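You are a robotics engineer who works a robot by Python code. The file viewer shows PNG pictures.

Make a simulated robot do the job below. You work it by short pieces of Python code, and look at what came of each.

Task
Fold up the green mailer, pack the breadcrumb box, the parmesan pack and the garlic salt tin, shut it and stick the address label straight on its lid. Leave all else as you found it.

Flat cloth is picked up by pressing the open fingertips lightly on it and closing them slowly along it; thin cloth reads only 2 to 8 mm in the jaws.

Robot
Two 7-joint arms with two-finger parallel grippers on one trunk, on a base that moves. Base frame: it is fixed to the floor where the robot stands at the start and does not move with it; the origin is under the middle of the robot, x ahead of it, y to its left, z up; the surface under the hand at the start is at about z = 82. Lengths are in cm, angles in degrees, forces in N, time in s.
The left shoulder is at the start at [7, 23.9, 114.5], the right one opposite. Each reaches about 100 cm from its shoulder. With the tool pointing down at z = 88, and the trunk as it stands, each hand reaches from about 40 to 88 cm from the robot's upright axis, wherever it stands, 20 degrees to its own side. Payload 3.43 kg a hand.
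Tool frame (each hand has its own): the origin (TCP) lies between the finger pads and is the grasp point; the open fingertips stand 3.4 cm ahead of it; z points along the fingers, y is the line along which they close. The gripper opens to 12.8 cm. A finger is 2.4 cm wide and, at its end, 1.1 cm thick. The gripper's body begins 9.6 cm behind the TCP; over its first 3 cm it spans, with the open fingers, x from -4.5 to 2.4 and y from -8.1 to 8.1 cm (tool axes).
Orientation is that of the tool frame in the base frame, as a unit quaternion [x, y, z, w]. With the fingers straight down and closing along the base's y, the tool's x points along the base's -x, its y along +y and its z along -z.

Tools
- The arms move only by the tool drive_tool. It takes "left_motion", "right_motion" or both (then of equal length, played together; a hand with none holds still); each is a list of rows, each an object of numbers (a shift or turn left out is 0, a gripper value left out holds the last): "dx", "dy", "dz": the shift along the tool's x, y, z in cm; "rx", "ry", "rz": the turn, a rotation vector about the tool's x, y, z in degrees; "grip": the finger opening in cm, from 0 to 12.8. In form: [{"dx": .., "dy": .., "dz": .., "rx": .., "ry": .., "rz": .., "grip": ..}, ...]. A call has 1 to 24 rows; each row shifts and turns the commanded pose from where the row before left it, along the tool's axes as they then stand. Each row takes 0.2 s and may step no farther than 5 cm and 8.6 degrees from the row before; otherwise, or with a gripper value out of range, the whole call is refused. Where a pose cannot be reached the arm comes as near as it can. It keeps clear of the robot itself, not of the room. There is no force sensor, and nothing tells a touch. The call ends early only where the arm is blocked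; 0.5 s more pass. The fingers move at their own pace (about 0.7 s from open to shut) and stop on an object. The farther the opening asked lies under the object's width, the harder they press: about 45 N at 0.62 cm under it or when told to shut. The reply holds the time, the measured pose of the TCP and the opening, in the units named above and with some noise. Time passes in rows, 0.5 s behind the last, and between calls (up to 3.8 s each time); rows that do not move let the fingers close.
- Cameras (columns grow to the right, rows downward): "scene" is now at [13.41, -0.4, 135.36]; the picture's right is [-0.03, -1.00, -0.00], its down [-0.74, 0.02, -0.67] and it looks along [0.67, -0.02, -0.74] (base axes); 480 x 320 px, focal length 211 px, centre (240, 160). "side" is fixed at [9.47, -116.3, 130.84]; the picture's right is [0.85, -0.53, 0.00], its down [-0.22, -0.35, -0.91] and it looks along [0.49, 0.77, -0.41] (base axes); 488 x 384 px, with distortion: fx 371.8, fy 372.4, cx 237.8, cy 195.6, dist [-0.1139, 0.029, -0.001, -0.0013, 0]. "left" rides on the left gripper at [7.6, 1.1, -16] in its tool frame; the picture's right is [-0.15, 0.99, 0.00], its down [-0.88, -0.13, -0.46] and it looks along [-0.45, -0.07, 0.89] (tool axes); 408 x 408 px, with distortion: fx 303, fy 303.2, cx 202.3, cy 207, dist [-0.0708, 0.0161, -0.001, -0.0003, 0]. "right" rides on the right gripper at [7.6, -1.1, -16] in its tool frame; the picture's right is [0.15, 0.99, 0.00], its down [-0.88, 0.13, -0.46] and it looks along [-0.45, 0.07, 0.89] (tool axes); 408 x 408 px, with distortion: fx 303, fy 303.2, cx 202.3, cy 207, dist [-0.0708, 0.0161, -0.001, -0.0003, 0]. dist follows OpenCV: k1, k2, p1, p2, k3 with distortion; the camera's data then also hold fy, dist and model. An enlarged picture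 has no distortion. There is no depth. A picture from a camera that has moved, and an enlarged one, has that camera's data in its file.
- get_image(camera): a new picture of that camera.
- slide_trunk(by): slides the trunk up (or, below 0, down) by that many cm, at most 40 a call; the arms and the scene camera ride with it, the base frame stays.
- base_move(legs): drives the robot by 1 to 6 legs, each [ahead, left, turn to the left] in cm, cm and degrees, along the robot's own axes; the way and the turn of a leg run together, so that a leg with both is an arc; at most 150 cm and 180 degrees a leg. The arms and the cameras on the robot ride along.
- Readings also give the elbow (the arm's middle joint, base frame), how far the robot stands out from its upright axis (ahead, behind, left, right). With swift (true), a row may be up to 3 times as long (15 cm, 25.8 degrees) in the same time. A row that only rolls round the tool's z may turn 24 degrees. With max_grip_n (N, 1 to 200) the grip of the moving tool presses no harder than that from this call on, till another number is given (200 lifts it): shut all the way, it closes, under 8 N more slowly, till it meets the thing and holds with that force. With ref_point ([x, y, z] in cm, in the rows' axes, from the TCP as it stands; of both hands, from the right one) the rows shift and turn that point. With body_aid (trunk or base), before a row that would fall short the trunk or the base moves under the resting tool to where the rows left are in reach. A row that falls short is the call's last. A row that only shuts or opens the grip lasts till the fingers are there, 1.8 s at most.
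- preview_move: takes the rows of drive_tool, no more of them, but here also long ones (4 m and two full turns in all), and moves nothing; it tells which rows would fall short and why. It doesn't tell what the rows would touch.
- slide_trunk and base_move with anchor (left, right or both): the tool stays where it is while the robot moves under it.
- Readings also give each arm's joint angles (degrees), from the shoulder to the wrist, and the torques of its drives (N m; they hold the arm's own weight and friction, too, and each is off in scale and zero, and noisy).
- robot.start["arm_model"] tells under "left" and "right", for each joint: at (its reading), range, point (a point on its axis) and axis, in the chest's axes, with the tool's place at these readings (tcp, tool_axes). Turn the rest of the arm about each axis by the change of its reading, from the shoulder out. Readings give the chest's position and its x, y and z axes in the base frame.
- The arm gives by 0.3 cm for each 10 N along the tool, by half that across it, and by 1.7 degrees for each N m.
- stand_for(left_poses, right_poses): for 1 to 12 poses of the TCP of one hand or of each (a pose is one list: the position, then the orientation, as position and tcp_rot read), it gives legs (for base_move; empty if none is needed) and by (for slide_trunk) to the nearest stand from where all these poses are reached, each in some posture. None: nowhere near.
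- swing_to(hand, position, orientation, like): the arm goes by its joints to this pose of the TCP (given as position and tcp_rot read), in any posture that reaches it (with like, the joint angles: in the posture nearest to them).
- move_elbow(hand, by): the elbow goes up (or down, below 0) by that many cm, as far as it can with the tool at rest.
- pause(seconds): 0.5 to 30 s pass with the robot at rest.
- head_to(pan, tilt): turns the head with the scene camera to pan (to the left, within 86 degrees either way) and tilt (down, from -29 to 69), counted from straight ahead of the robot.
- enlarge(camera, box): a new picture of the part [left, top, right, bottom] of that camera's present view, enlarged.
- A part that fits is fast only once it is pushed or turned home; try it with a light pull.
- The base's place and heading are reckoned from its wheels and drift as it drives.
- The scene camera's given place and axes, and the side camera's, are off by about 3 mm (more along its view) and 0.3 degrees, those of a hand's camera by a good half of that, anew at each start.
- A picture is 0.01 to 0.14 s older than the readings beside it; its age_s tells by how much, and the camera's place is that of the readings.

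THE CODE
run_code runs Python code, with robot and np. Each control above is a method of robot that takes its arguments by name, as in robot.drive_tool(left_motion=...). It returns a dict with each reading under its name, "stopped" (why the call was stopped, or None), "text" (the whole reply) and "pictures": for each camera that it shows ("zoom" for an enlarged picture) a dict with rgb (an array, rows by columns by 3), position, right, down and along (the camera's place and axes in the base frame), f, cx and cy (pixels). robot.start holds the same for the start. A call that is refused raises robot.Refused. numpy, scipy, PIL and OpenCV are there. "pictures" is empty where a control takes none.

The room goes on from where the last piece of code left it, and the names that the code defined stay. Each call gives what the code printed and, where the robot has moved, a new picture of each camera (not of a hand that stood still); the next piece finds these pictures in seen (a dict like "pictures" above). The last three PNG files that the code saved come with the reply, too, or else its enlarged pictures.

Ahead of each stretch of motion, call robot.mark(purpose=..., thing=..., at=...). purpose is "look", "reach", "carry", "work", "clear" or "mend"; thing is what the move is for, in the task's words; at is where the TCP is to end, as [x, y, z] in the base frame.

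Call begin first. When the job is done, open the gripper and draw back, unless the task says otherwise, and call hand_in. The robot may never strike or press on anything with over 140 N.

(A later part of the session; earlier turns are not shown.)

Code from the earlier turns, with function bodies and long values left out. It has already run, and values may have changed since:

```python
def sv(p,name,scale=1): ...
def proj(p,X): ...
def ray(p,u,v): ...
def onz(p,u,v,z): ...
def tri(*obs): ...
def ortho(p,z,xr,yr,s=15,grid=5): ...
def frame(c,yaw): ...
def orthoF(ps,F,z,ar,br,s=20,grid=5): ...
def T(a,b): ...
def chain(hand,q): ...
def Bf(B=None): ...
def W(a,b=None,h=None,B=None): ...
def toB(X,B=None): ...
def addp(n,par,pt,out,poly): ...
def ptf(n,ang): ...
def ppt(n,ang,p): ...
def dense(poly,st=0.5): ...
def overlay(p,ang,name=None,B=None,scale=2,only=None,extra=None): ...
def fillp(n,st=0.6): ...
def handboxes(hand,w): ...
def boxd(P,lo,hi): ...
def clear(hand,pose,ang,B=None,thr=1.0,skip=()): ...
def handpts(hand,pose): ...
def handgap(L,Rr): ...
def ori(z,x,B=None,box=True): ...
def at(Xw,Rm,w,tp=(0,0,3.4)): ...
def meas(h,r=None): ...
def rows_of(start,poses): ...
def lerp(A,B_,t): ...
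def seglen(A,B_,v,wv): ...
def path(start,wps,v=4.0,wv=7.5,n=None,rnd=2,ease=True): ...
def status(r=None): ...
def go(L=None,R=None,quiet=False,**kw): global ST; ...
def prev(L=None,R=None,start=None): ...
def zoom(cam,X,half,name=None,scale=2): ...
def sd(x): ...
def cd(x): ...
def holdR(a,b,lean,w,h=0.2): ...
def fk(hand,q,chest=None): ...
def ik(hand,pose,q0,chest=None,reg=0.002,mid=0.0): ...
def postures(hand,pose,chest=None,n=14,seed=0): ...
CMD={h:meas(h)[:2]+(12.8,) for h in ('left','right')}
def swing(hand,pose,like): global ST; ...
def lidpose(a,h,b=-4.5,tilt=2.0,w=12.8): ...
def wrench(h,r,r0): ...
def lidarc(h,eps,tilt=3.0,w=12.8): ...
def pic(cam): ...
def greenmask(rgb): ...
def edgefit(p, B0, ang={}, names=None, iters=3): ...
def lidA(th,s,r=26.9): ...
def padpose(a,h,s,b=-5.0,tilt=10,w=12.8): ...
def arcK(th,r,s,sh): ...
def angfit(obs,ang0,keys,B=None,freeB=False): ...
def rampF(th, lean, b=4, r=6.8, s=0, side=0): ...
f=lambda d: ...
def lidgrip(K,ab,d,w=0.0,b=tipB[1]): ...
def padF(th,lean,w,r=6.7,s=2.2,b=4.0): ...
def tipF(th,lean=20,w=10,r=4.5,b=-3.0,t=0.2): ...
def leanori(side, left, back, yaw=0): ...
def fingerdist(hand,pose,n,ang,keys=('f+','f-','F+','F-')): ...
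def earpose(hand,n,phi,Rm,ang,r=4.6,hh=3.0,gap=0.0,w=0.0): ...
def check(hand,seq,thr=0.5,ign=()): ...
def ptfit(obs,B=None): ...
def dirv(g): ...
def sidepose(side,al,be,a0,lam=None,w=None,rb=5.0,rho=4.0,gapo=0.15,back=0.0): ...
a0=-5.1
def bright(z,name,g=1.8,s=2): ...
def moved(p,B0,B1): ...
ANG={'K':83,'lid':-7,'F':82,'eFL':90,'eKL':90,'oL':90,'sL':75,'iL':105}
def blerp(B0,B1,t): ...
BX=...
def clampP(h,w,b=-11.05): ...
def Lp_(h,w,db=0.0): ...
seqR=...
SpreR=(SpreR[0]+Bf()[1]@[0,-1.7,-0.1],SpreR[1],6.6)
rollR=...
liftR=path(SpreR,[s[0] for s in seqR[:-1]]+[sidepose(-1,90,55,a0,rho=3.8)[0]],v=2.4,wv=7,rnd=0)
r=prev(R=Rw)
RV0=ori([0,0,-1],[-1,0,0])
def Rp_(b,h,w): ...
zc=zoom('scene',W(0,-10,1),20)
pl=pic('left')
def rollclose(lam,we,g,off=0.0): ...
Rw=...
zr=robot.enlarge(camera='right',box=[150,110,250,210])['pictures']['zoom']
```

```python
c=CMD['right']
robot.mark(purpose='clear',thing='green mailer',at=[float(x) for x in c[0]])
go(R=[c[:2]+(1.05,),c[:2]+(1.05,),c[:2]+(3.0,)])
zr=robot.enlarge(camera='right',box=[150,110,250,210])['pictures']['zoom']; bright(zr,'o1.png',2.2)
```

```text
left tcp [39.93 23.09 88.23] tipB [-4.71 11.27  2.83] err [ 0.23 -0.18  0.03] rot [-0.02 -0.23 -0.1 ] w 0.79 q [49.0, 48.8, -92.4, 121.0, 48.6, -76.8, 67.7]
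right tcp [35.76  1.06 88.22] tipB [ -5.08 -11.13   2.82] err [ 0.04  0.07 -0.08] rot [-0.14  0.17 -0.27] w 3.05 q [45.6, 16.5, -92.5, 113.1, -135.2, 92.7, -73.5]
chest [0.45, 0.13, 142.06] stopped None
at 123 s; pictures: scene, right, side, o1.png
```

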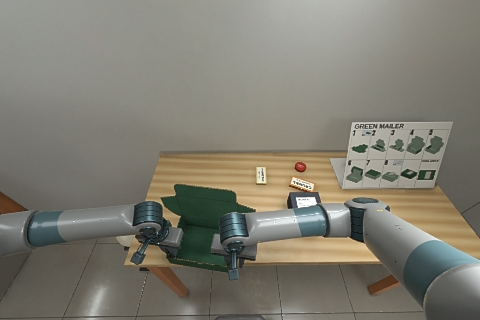

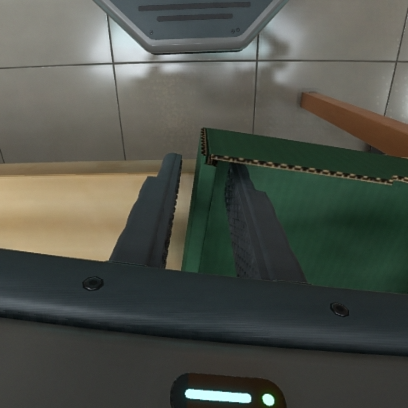

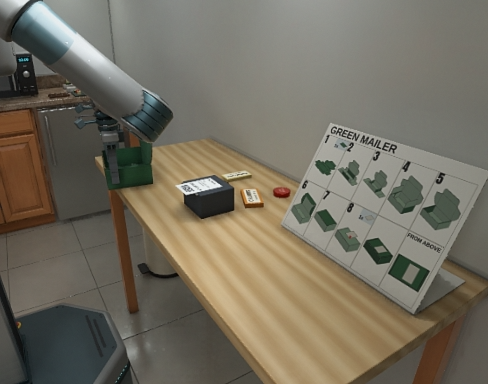

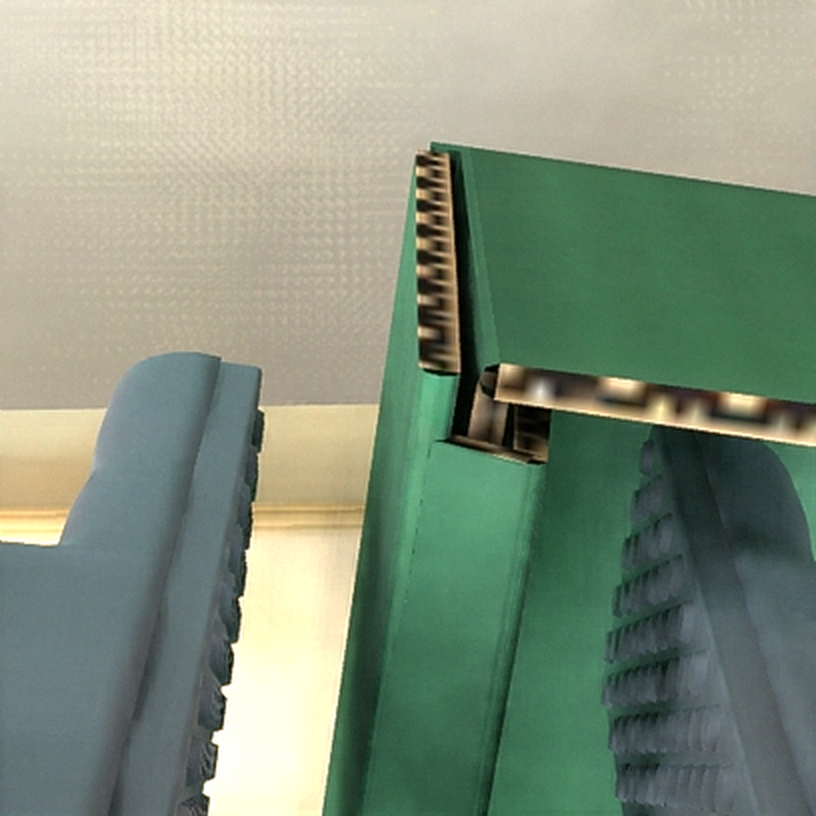

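```python
ANG.update(oR=90,sR=78,iR=102,sL=70,iL=110)
def topress(side,a,h,lam,w=0.0): return at(W(a,side*10.7,h),ori([0,side*sd(lam),-cd(lam)],[-1,0,0]),w)
c=CMD['right']
Rw=path(c[:2]+(3.0,),[(c[0]+[0,0,5.6],c[1],3.0),topress(-1,-2.6,9.3,6),topress(-1,-1.5,8.6,11)],v=2.8,wv=6,rnd=1)
Rw=[(p[0],p[1],3.0 if i<3 else 0.0) for i,p in enumerate(Rw)]
Rw+=[topress(-1,-1.5,h,11) for h in (7.9,7.2,6.7,6.3,6.3)]
check('right',[(p,ANG) for p in Rw],thr=0.4); print(min(handgap(CMD['left'],p)[0] for p in Rw[-3:]))
r=prev(R=Rw)
if 'every row' in r['text']:
    robot.mark(purpose='work',thing='green mailer',at=[float(x) for x in Rw[-1][0]])
    go(R=Rw)
    zr=robot.enlarge(camera='right',box=[130,40,290,200])['pictures']['zoom']; bright(zr,'o1.png',2.2)
```

```text
0 [ -5.1  -11.2    4.22] 3.0 []
1 [ -5.1  -11.2    6.85] 3.0 []
2 [ -3.93 -10.96   8.87] 3.0 []
3 [ -2.12 -10.7    8.99] 0.0 []
4 [ -1.5 -10.7   8.6] 0.0 []
5 [ -1.5 -10.7   7.9] 0.0 []
6 [ -1.5 -10.7   7.2] 0.0 [('oR', 'f-', 0.27), ('sR', 'f+', 0.17), ('sR', 'f-', 0.01), ('iR', 'f+', 0.17), ('iR', 'f-', 0.01)]
7 [ -1.5 -10.7   6.7] 0.0 [('eFR', 'f-', 0.32), ('oR', 'f-', -0.22), ('sR', 'f+', 0.24), ('sR', 'f-', -0.44), ('iR', 'f+', 0.21), ('iR', 'f-', -0.44)]
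8 [ -1.5 -10.7   6.3] 0.0 [('eFR', 'f+', 0.33), ('eFR', 'f-', -0.07), ('oR', 'f-', -0.18), ('sR', 'f+', 0.32), ('sR', 'f-', -0.52), ('iR', 'f+', 0.2), ('iR', 'f-', -0.52)]
9 [ -1.5 -10.7   6.3] 0.0 [('eFR', 'f+', 0.33), ('eFR', 'f-', -0.07), ('oR', 'f-', -0.18), ('sR', 'f+', 0.32), ('sR', 'f-', -0.52), ('iR', 'f+', 0.2), ('iR', 'f-', -0.52)]
5.370588260723802
every row is in reach
left tcp [39.81 23.03 88.32] tipB [-4.82 11.21  2.92] err [ 0.11 -0.24  0.12] rot [ 0.21 -0.25 -0.1 ] w 0.79 q [49.1, 48.6, -92.4, 120.7, 48.6, -76.9, 67.6]
right tcp [39.47  1.51 92.48] tipB [ -1.5  -10.75   7.15] err [ 0.   -0.02  0.84] rot [-0.51  0.14  0.02] w 0.0 q [58.6, 9.0, -98.2, 105.9, -119.6, 97.6, -70.0]
chest [0.23, 0.04, 142.1] stopped None
at 125 s; pictures: scene, right, side, o1.png
```

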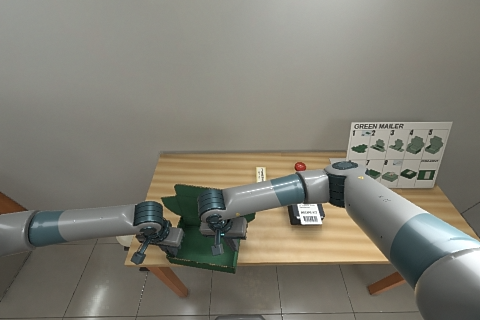

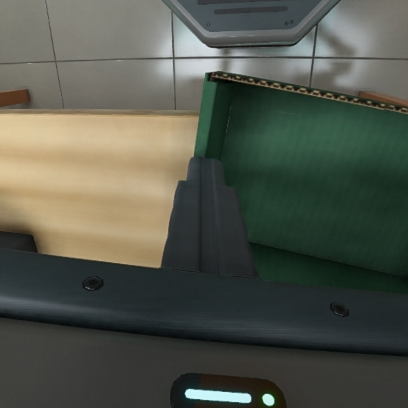

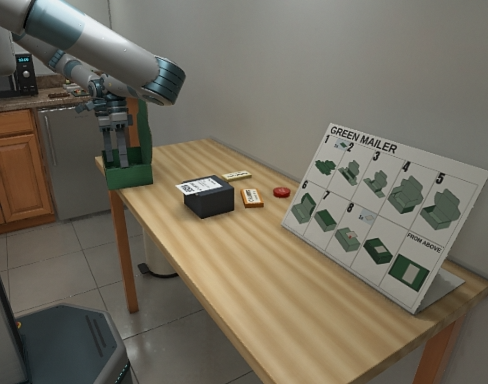

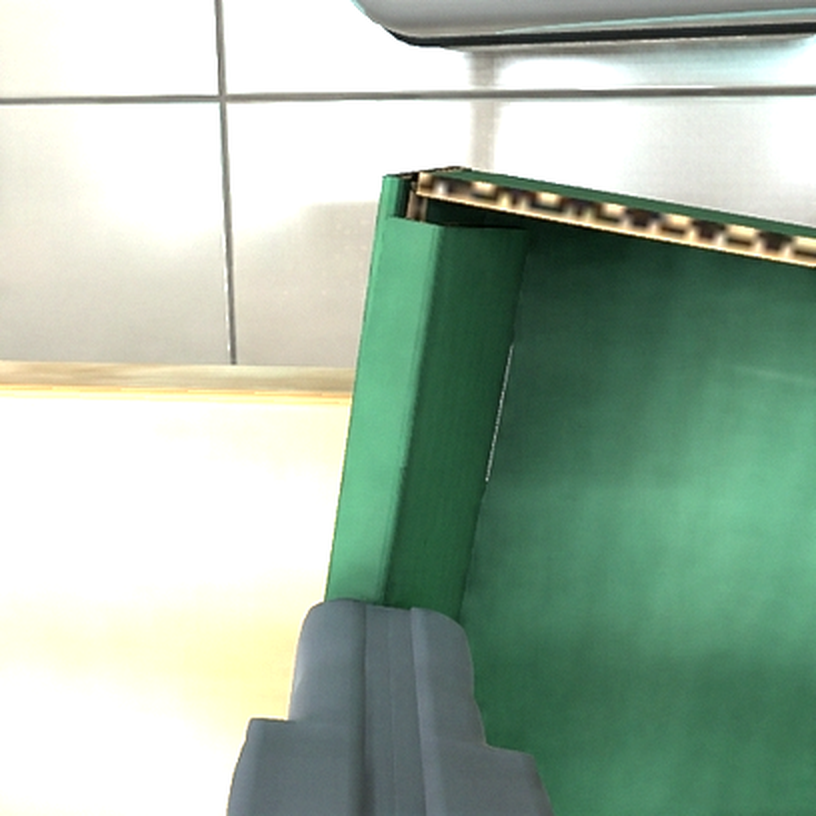

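```python
RL=ori([sd(20),0,-cd(20)],[-1,0,0]); Lfork=at(W(-3.7,11.38,2.9),RL,0.97)
Lw=[CMD['left'][:2]+(0.97,)]*2+path(CMD['left'][:2]+(0.97,),[Lfork],wv=6.5)
Rp=topress(1,2.0,8.4,20)
Rw=[CMD['right']]*len(Lw)+path(CMD['right'],[topress(-1,-1.2,9.0,9),at(W(0.5,0,10.0),ori([0,sd(6),-cd(6)],[-1,0,0]),0),topress(1,2.0,9.6,19),Rp],v=3.8)
Rw+=[topress(1,2.0,h,20) for h in (7.7,7.1,6.6,6.2,6.2)]
print(len(Rw),clear('left',Lfork,ANG,thr=0.4,skip=('oL','sL','iL','eFL')),[(round(handgap(Lfork,p)[0],1)) for p in Rw[-7:]],clear('right',Rw[-1],ANG,thr=0.9,skip=('oL','sL','iL','eKL')))
r=prev(L=Lw,R=Rw)
if 'every row' in r['text']:
    robot.mark(purpose='work',thing='green mailer',at=[float(x) for x in Rw[-1][0]])
    go(L=Lw,R=Rw)
    zr=robot.enlarge(camera='right',box=[130,40,330,240])['pictures']['zoom']; bright(zr,'o1.png',2.2)
    zl=robot.enlarge(camera='left',box=[130,80,270,220])['pictures']['zoom']; bright(zl,'o2.png')
    z=zoom('side',W(0,11,3),16); bright(z,'o3.png')
```

```text
20 [] [1.6, 1.4, 1.6, 1.8, 1.9, 1.7, 1.7] []
every row is in reach
left tcp [39.78 23.1  88.1 ] tipB [-3.7  11.25  2.91] err [-0.03 -0.12  0.01] rot [-0.12 -0.11 -0.1 ] w 0.94 q [40.7, 52.9, -93.6, 128.2, 18.7, -71.8, 78.0]
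right tcp [46.29 20.14 92.19] tipB [ 2.05 10.64  7.  ] err [ 0.03 -0.09  0.8 ] rot [ 0.46 -0.15 -0.1 ] w 0.0 q [54.1, 1.3, -90.4, 90.3, -129.5, 68.9, -80.0]
chest [0.23, 0.04, 142.06] stopped None
at 130 s; pictures: scene, right, left, side, o1.png, o2.png, o3.png
```

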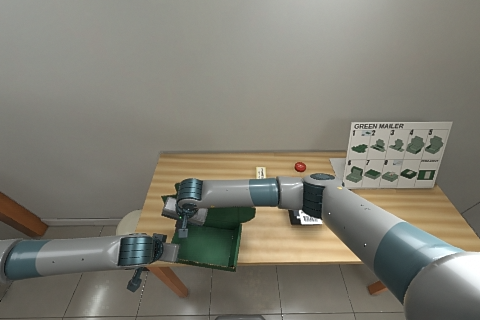

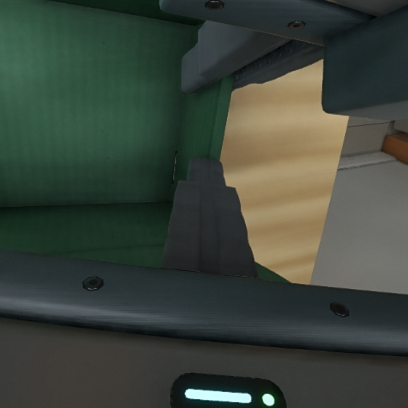

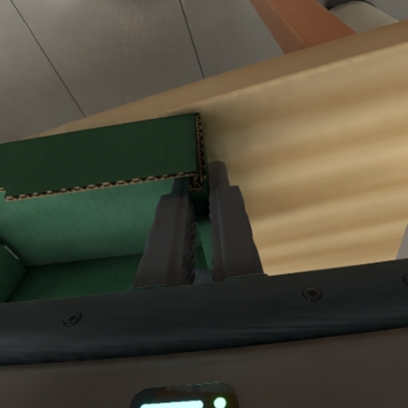

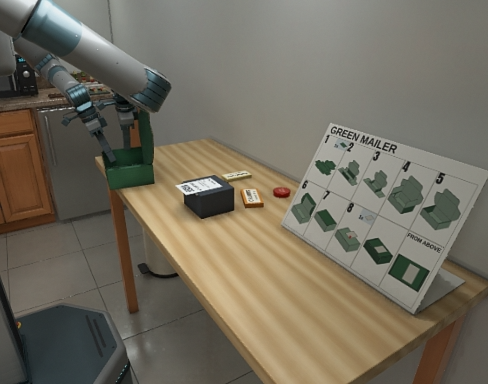

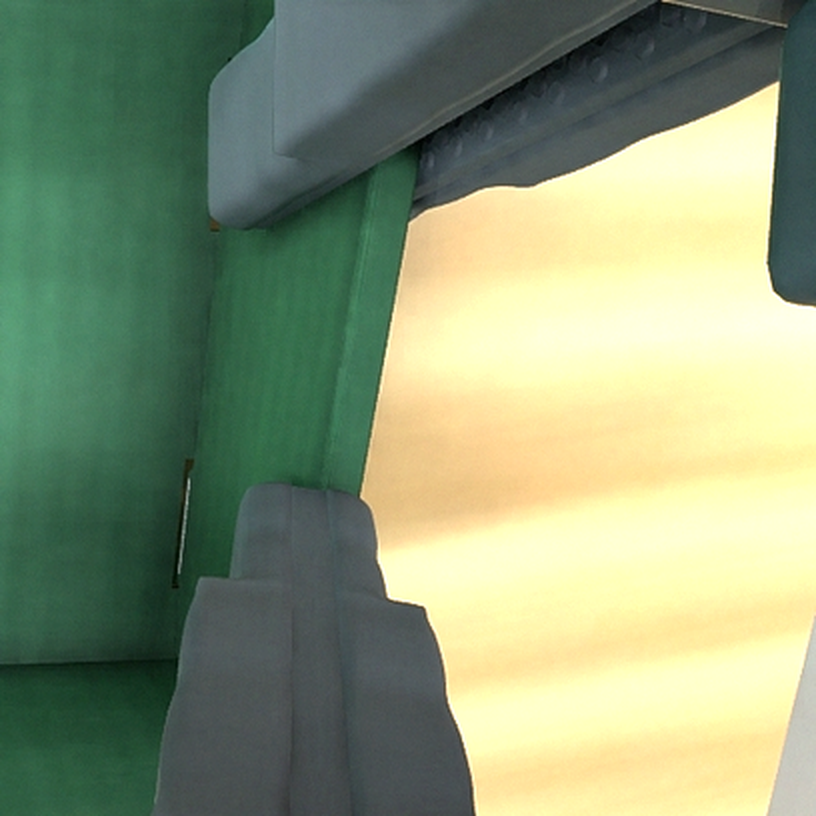

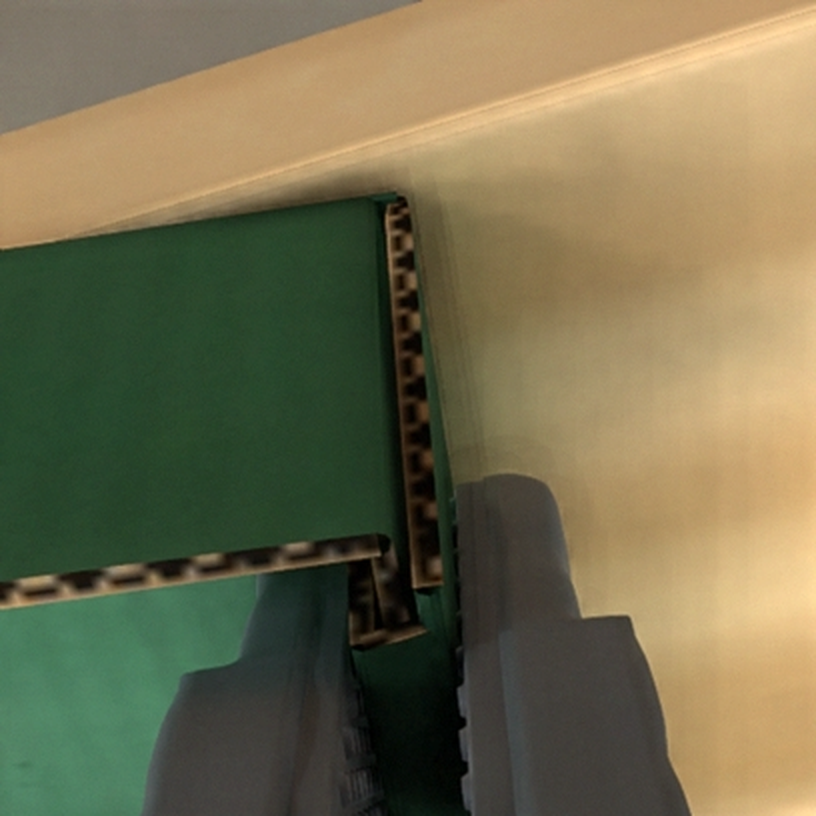

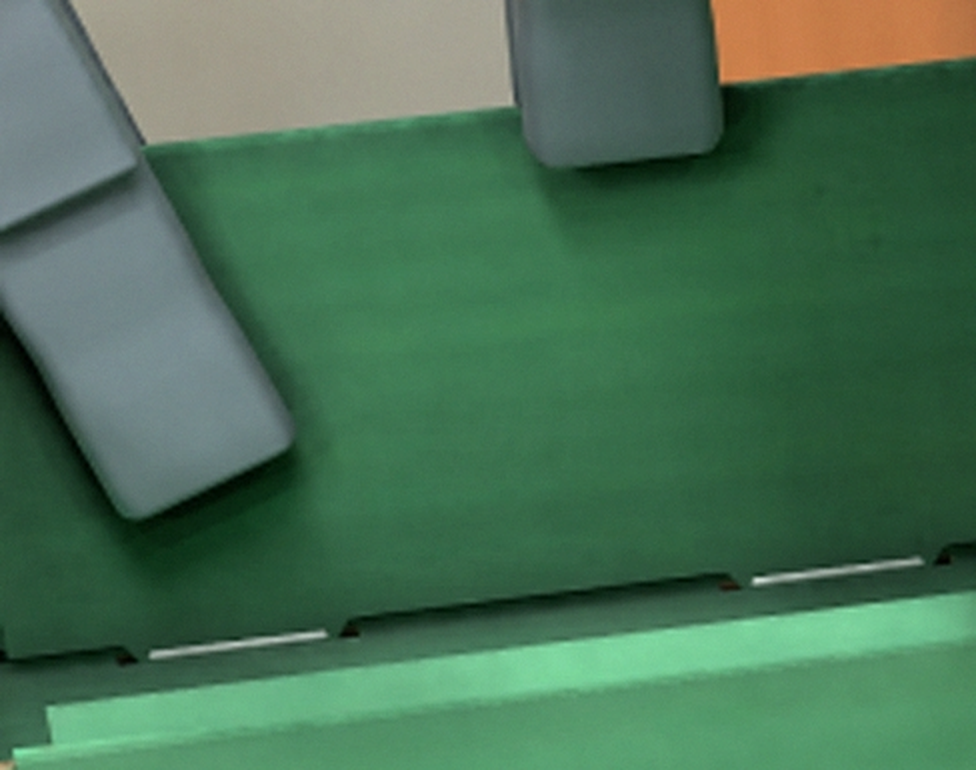

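```python
Lo=Lfork[:2]+(3.0,)
robot.mark(purpose='work',thing='green mailer',at=[float(x) for x in topress(1,2.0,5.8,20)[0]])
go(L=[Lo]*4,R=[CMD['right'],CMD['right'],topress(1,2.0,5.8,20),topress(1,2.0,5.8,20)],quiet=True); status()
z=zoom('side',W(0,11,3),16); bright(z,'o1.png')
Rw=[topress(1,2.0,6.8,20),topress(1,2.0,8.0,20),at(W(2.0,9.0,10.0),topress(1,2,8,20)[1],0)]
robot.mark(purpose='clear',thing='green mailer',at=[float(x) for x in Rw[-1][0]])
go(R=Rw)
z=zoom('side',W(0,11,3),16); bright(z,'o2.png')
zl=robot.enlarge(camera='left',box=[130,80,270,220])['pictures']['zoom']; bright(zl,'o3.png')
```

```text
left tcp [39.85 22.91 87.94] tipB [-3.6  11.07  2.75] err [ 0.04 -0.31 -0.15] rot [-0.24 -0.1  -0.12] w 3.04 q [40.7, 52.8, -93.5, 128.1, 18.8, -71.7, 78.0]
right tcp [46.46 20.28 92.06] tipB [ 2.18 10.83  6.88] err [0.2  0.05 1.07] rot [ 0.92 -0.1   0.04] w 0.0 q [53.9, 1.3, -90.4, 90.1, -129.8, 68.2, -80.1]
chest [0.27, 0.09, 141.95] stopped None
left tcp [39.87 22.9  87.9 ] tipB [-3.59 11.06  2.71] err [ 0.06 -0.32 -0.19] rot [-0.21  0.02 -0.23] w 3.03 q [40.6, 52.8, -93.5, 128.3, 18.6, -72.0, 78.1]
right tcp [46.01 18.61 95.2 ] tipB [ 2.04  9.05 10.  ] err [0.04 0.05 0.01] rot [-0.11  0.05 -0.3 ] w 0.0 q [55.8, 3.5, -88.9, 96.4, -128.5, 73.0, -77.6]
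chest [0.49, 0.28, 141.94] stopped None
at 133 s; pictures: scene, right, left, side, o1.png, o2.png, o3.png
```

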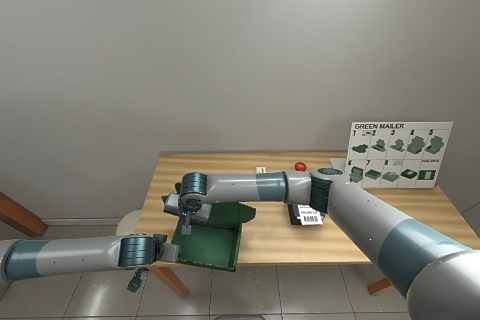

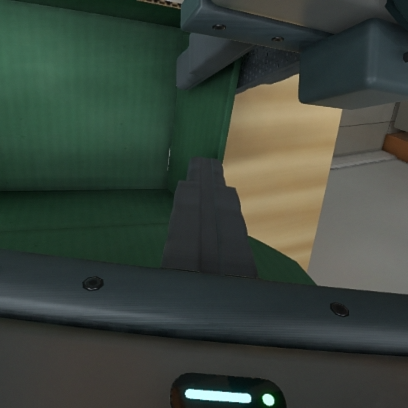

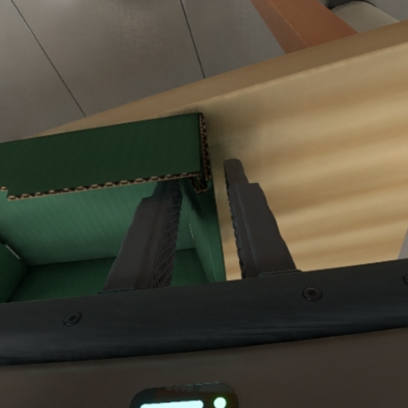

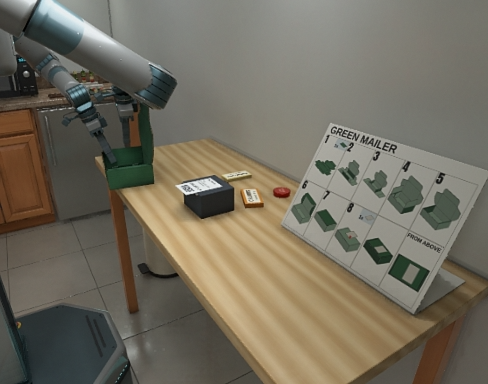

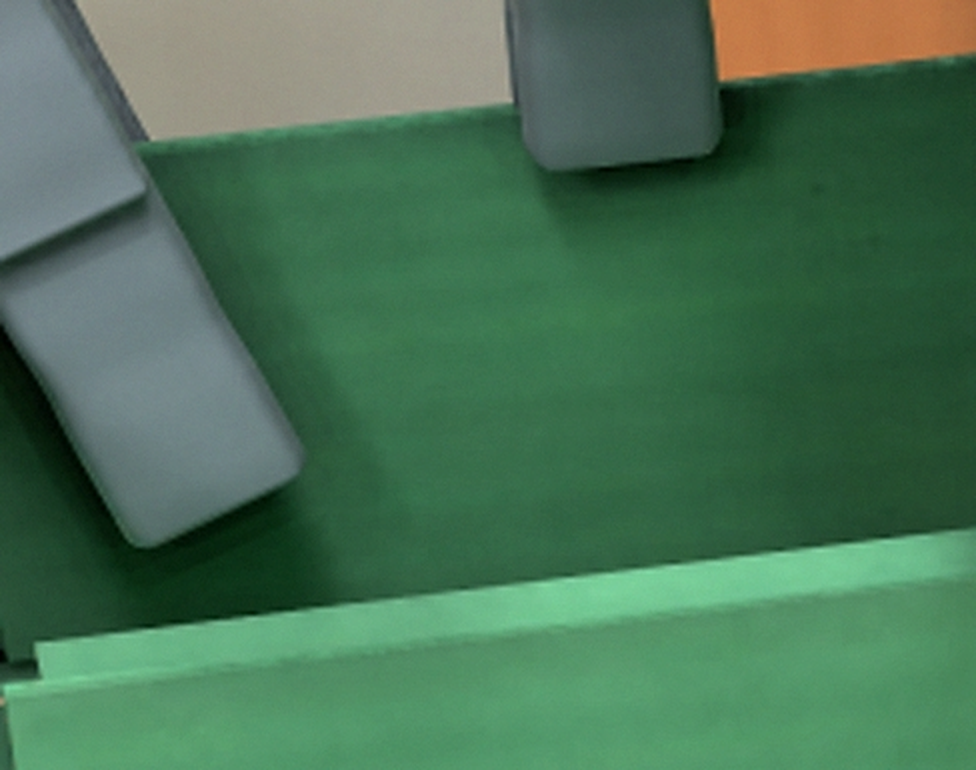

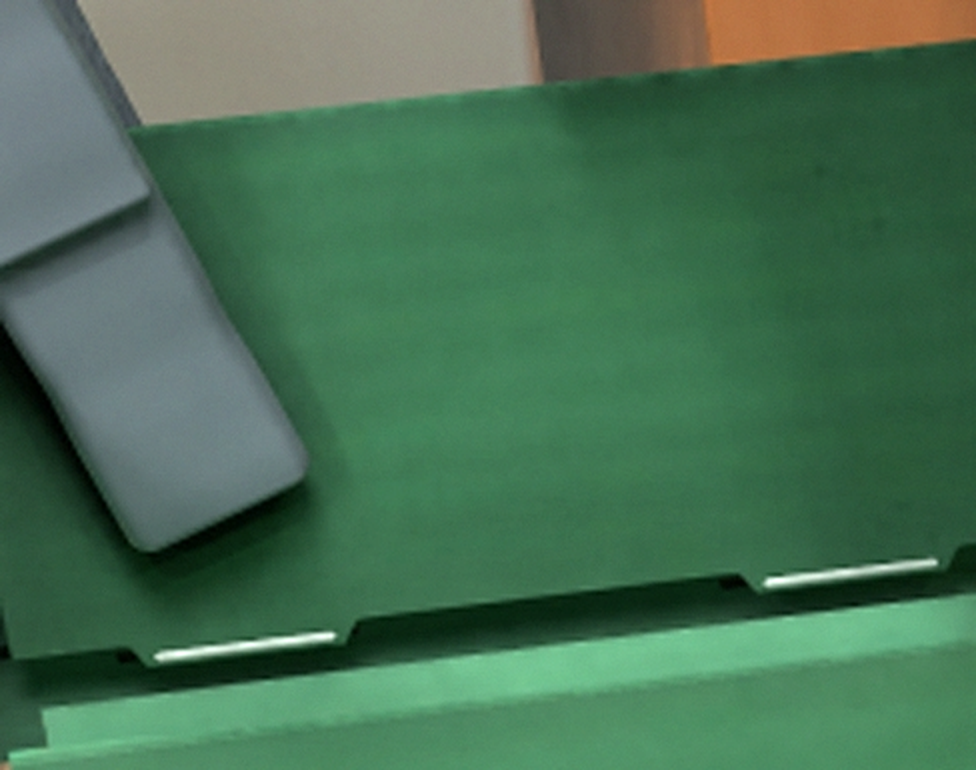

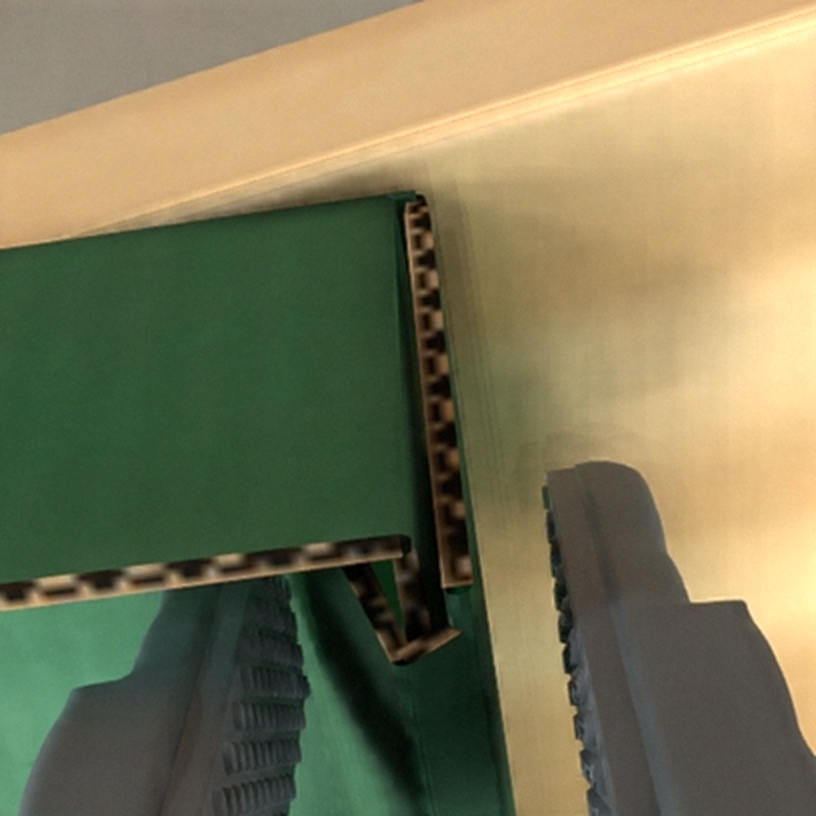

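```python
z=zoom('side',W(4,-11,5),14); bright(z,'o1.png',1.7); zsd=z
zc=zoom('scene',W(1,-10.5,4),24); bright(zc,'o2.png',1.7)
zr=robot.enlarge(camera='right',box=[130,90,270,230])['pictures']['zoom']; bright(zr,'o3.png',2.2)
```

```text
at 133 s; pictures: o1.png, o2.png, o3.png
```

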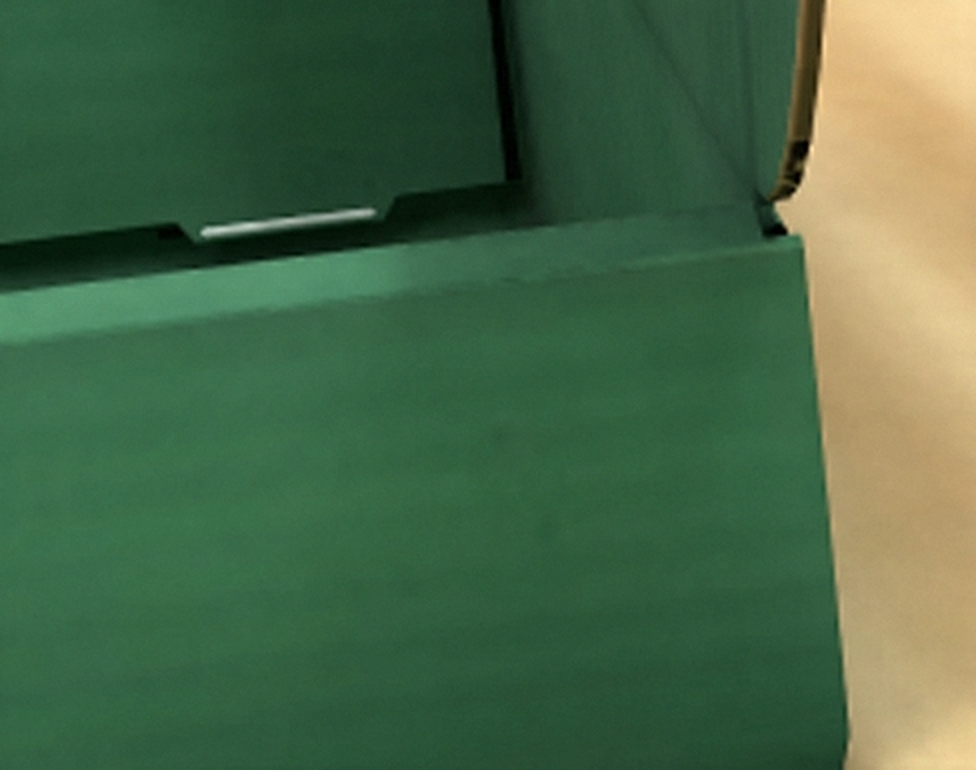

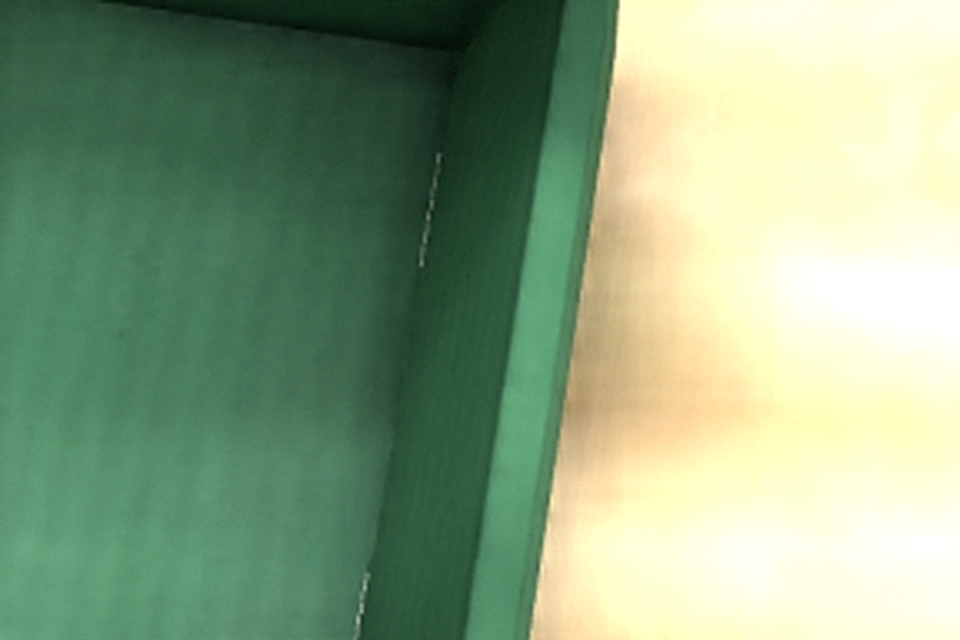

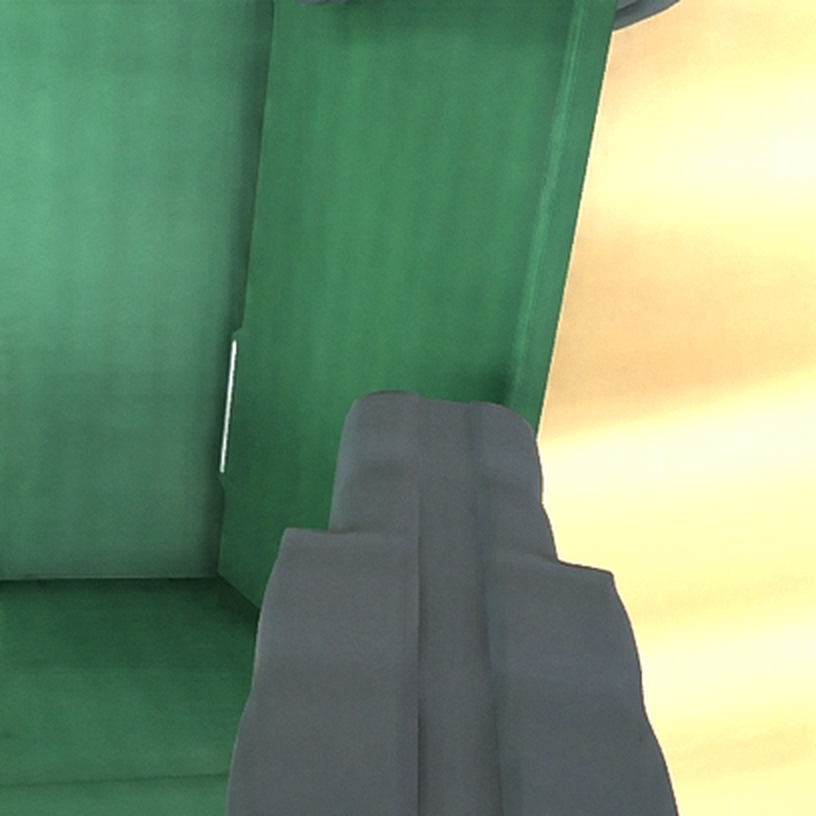

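```python
def edgepress(h,lam=23,b=11.05,a=2.4):
    Rm=ori([0,sd(lam),-cd(lam)],[-1,0,0]); return at(W(a,b,h),Rm,0.0,(0,-1.1,3.4))
Lf=(Lfork[0],Lfork[1],1.0)
Rw=path(CMD['right'],[edgepress(8.6)],n=4)+[edgepress(h) for h in (8.0,7.5,7.0,6.5,6.0,5.6,5.3,5.3)]
print([round(handgap(Lf,p)[0],1) for p in Rw],clear('right',Rw[-1],ANG,thr=0.9,skip=('oL','sL','iL','eKL')))
r=prev(L=[Lf],R=Rw)
if 'every row' in r['text']:
    robot.mark(purpose='mend',thing='green mailer',at=[float(x) for x in Rw[-1][0]])
    go(L=[Lf],R=Rw)
    m=meas('right'); print('edge',toB(m[0]+m[1]@[0,-1.1,3.4]))
    z=zoom('side',W(0,11,3),16); bright(z,'o1.png')
    zl=robot.enlarge(camera='left',box=[130,80,270,220])['pictures']['zoom']; bright(zl,'o2.png')
    zr=robot.enlarge(camera='right',box=[120,100,240,220])['pictures']['zoom']; bright(zr,'o3.png',2.2)
```

```text
[2.7, 2.0, 1.2, 0.9, 1.0, 1.2, 1.4, 1.6, 1.4, 1.0, 0.7, 0.7] [('lid', 'body', 0.86), ('tuck', 'wrist', 0.72)]
every row is in reach
left tcp [39.9  22.95 87.89] tipB [-3.55 11.12  2.7 ] err [ 0.09 -0.27 -0.2 ] rot [-0.13 -0.22 -0.09] w 0.98 q [40.5, 52.9, -93.4, 127.8, 18.5, -71.4, 77.9]
right tcp [46.87 21.19 92.46] tipB [ 2.46 11.94  7.34] err [ 0.01 -0.15  1.6 ] rot [ 0.36 -0.34 -0.18] w 0.0 q [53.4, 1.2, -89.6, 89.4, -130.5, 66.2, -81.0]
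chest [0.08, 0.07, 142.0] stopped None
edge [ 2.46 10.93  6.9 ]
at 136 s; pictures: scene, right, left, side, o1.png, o2.png, o3.png
```

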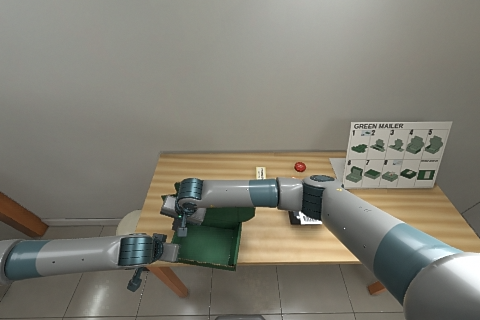

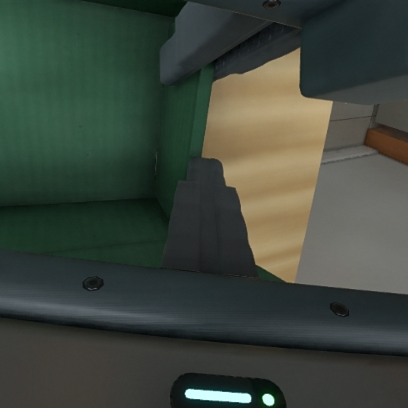

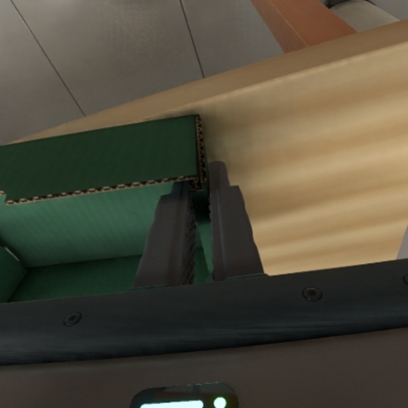

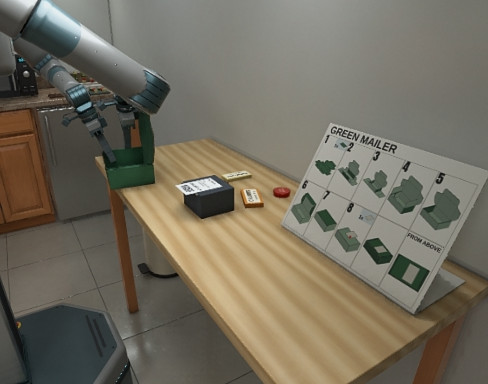

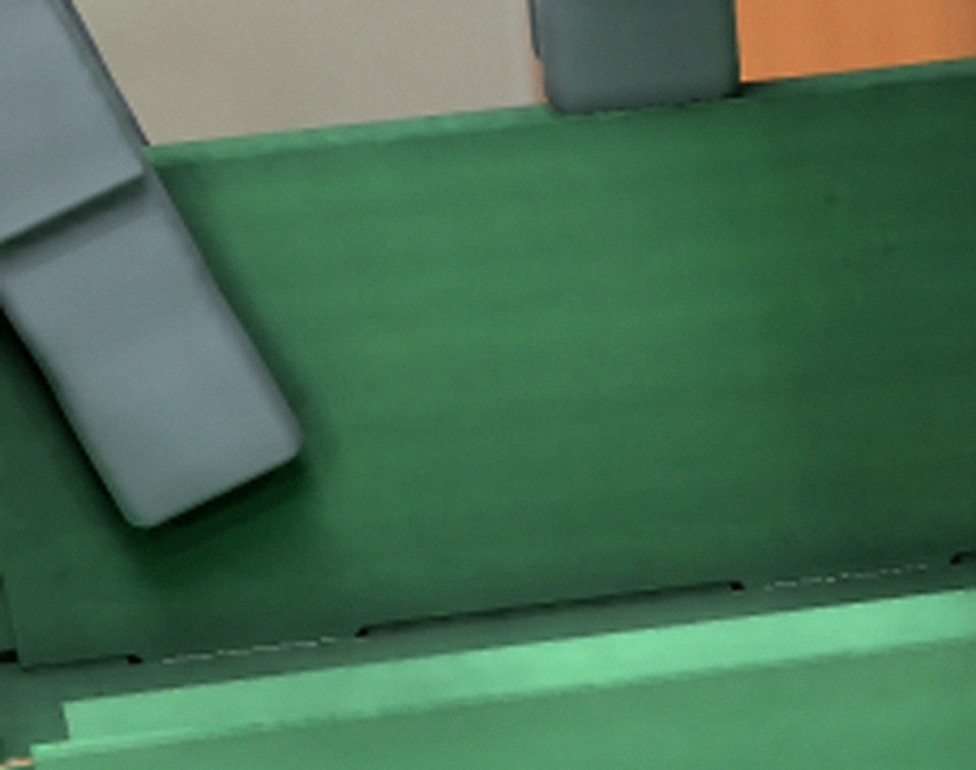

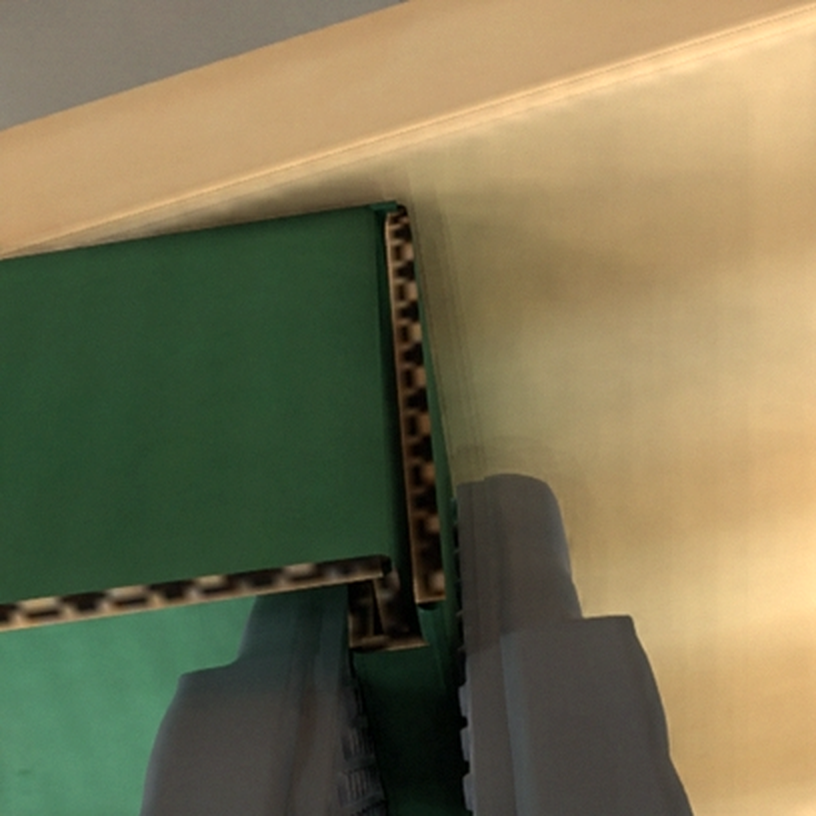

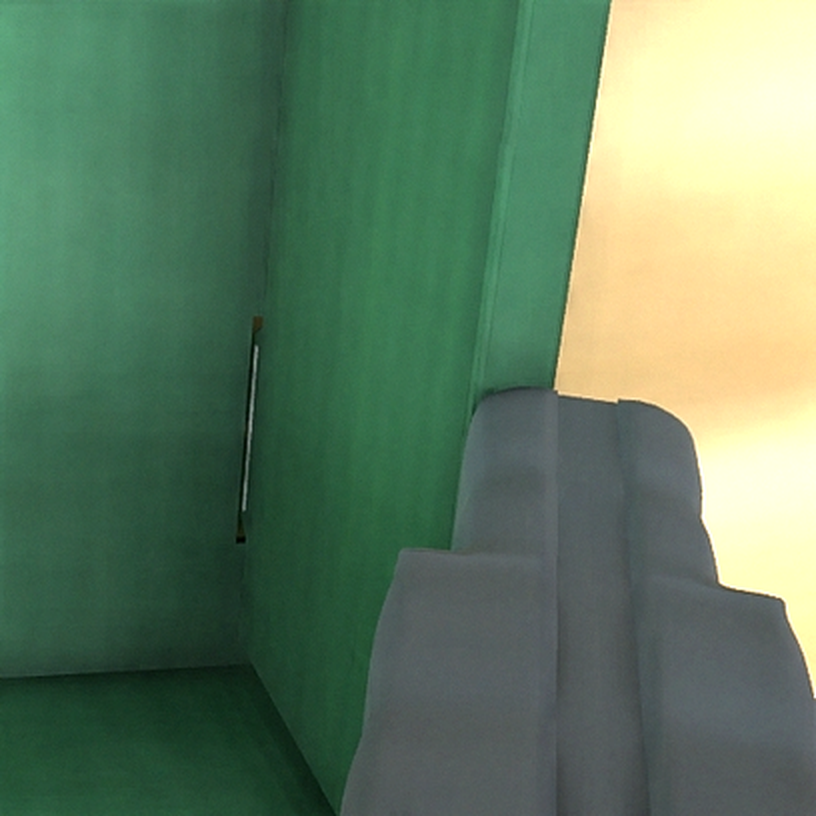

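```python
import inspect
status()
print(ANG, BX)
```

```text
left tcp [39.9  22.95 87.89] tipB [-3.55 11.12  2.7 ] err [ 0.09 -0.27 -0.2 ] rot [-0.13 -0.22 -0.09] w 0.98 q [40.5, 52.9, -93.4, 127.8, 18.5, -71.4, 77.9]
right tcp [46.87 21.19 92.46] tipB [ 2.46 11.94  7.34] err [ 0.01 -0.15  1.6 ] rot [ 0.36 -0.34 -0.18] w 0.0 q [53.4, 1.2, -89.6, 89.4, -130.5, 66.2, -81.0]
chest [0.08, 0.07, 142.0] stopped None
{'K': 89, 'lid': -1, 'F': 88, 'eFL': 90, 'eKL': 90, 'oL': 90, 'sL': 70, 'iL': 110, 'eFR': 92, 'eKR': 92, 'oR': 90, 'sR': 78, 'iR': 102} {'x': 42.66149996054112, 'y': 11.176031571913084, 'yaw': -9.826726187715797}
at 136 s; pictures: none, as the robot has not moved
```

```python
p1=edgepress(7.2); p2=edgepress(9.5,b=10.3); p3=edgepress(11.5,b=7.0,a=2.0)
robot.mark(purpose='clear',thing='green mailer',at=[float(x) for x in p3[0]])
Rr=path(CMD['right'],[p1,p2,p3],v=2.5)
print(len(Rr))
for p in Rr: print(round(float(handgap(CMD['left'],p)),2) if np.isscalar(handgap(CMD['left'],p)) else handgap(CMD['left'],p), clear('right',p,ANG,thr=0.5))
prev(R=Rr)
```

```text
5
(1.6762014205480735, 'cam') [('eKL', 'f-', -0.18), ('oL', 'f+', 0.22), ('oL', 'f-', -0.42), ('sL', 'f+', 0.22), ('sL', 'f-', -0.44), ('iL', 'f-', -0.4)]
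(1.2613839091417052, 'cam') []
(2.382708479658751, 'cam') []
(4.057854994556918, 'cam') []
(4.617645069697109, 'F+') []
every row is in reach
at 136 s; pictures: scene, side
```

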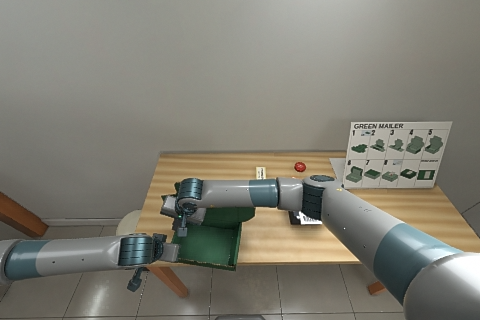

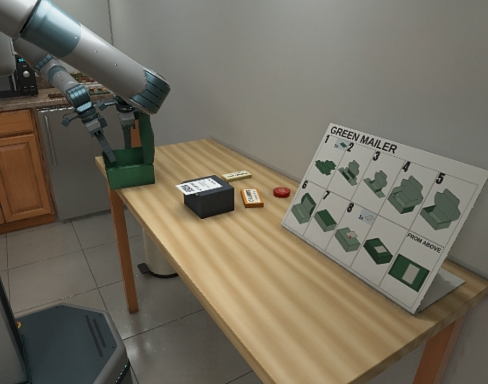

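```python
go(R=Rr)
z=zoom('side',W(0,11,3),16,'a.png')
```

```text
left tcp [39.98 22.99 87.96] tipB [-3.49 11.18  2.77] err [ 0.17 -0.23 -0.13] rot [-0.12 -0.11 -0.1 ] w 0.95 q [40.5, 52.9, -93.4, 128.4, 18.4, -72.0, 78.1]
right tcp [45.85 17.23 96.94] tipB [ 2.11  7.83 11.81] err [ 0.08 -0.19 -0.12] rot [-0.2   0.05 -0.11] w 0.0 q [55.9, 6.7, -87.6, 101.4, -128.9, 72.3, -76.8]
chest [0.46, 0.24, 141.79] stopped None
at 137 s; pictures: scene, right, side, a.png
```

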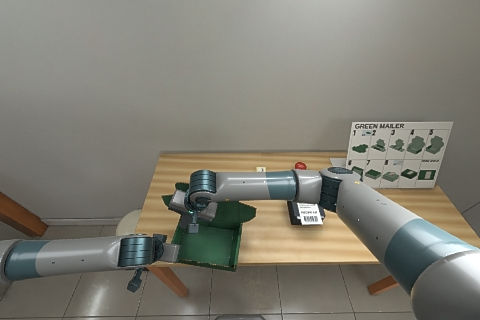

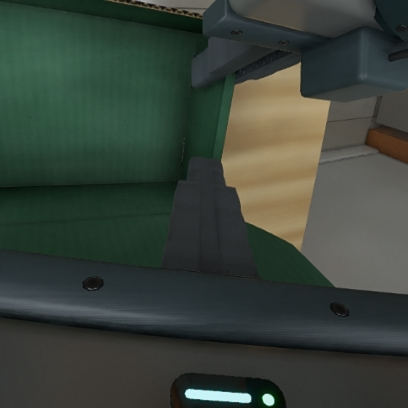

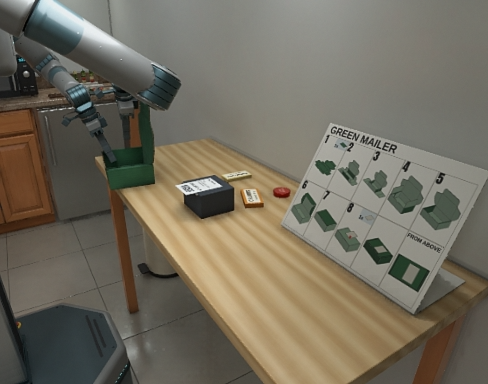

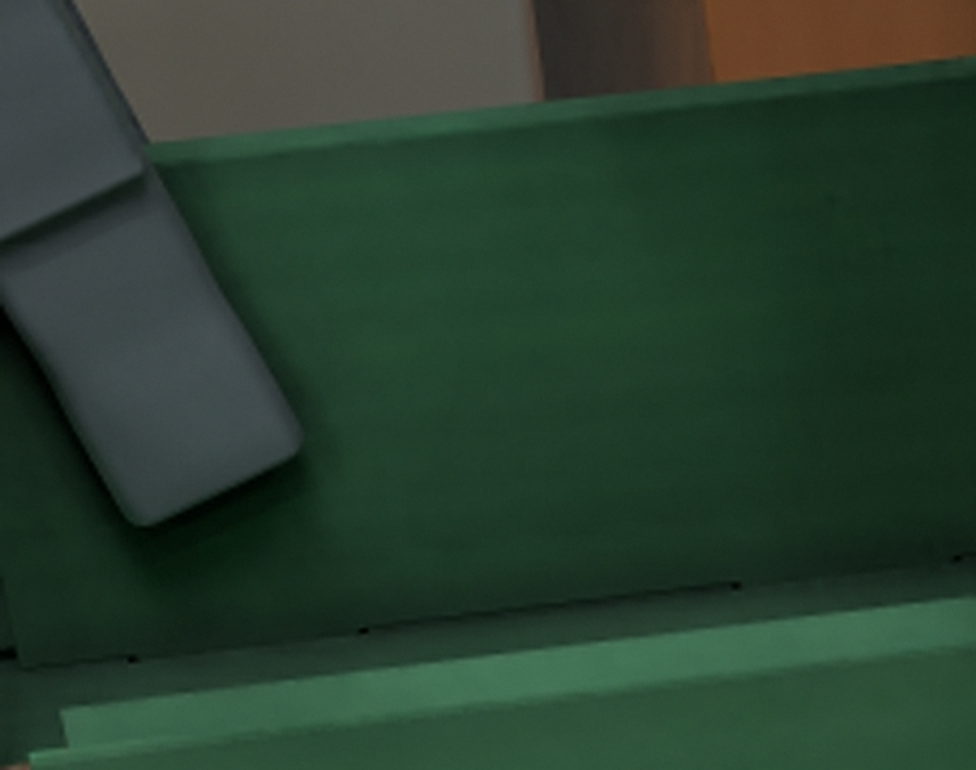

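```python
p=CMD['left']
robot.mark(purpose='clear',thing='green mailer',at=[float(x) for x in p[0]])
go(L=[(p[0],p[1],3.2)])
z=zoom('side',W(0,11,3),16,'a.png')
z2=zoom('right',W(2,10.7,1),70,'b.png')
```

```text
left tcp [39.8  22.99 88.02] tipB [-3.67 11.14  2.83] err [-0.01 -0.23 -0.07] rot [-0.24 -0.1  -0.12] w 3.15 q [40.4, 52.8, -93.4, 128.5, 18.4, -72.1, 78.2]
right tcp [45.88 17.23 96.91] tipB [ 2.14  7.82 11.77] err [ 0.11 -0.19 -0.15] rot [-0.42  0.07 -0.12] w 0.0 q [55.9, 6.7, -87.6, 101.3, -128.8, 72.3, -76.9]
chest [0.46, 0.24, 141.79] stopped None
at 139 s; pictures: scene, left, side, a.png, b.png
```

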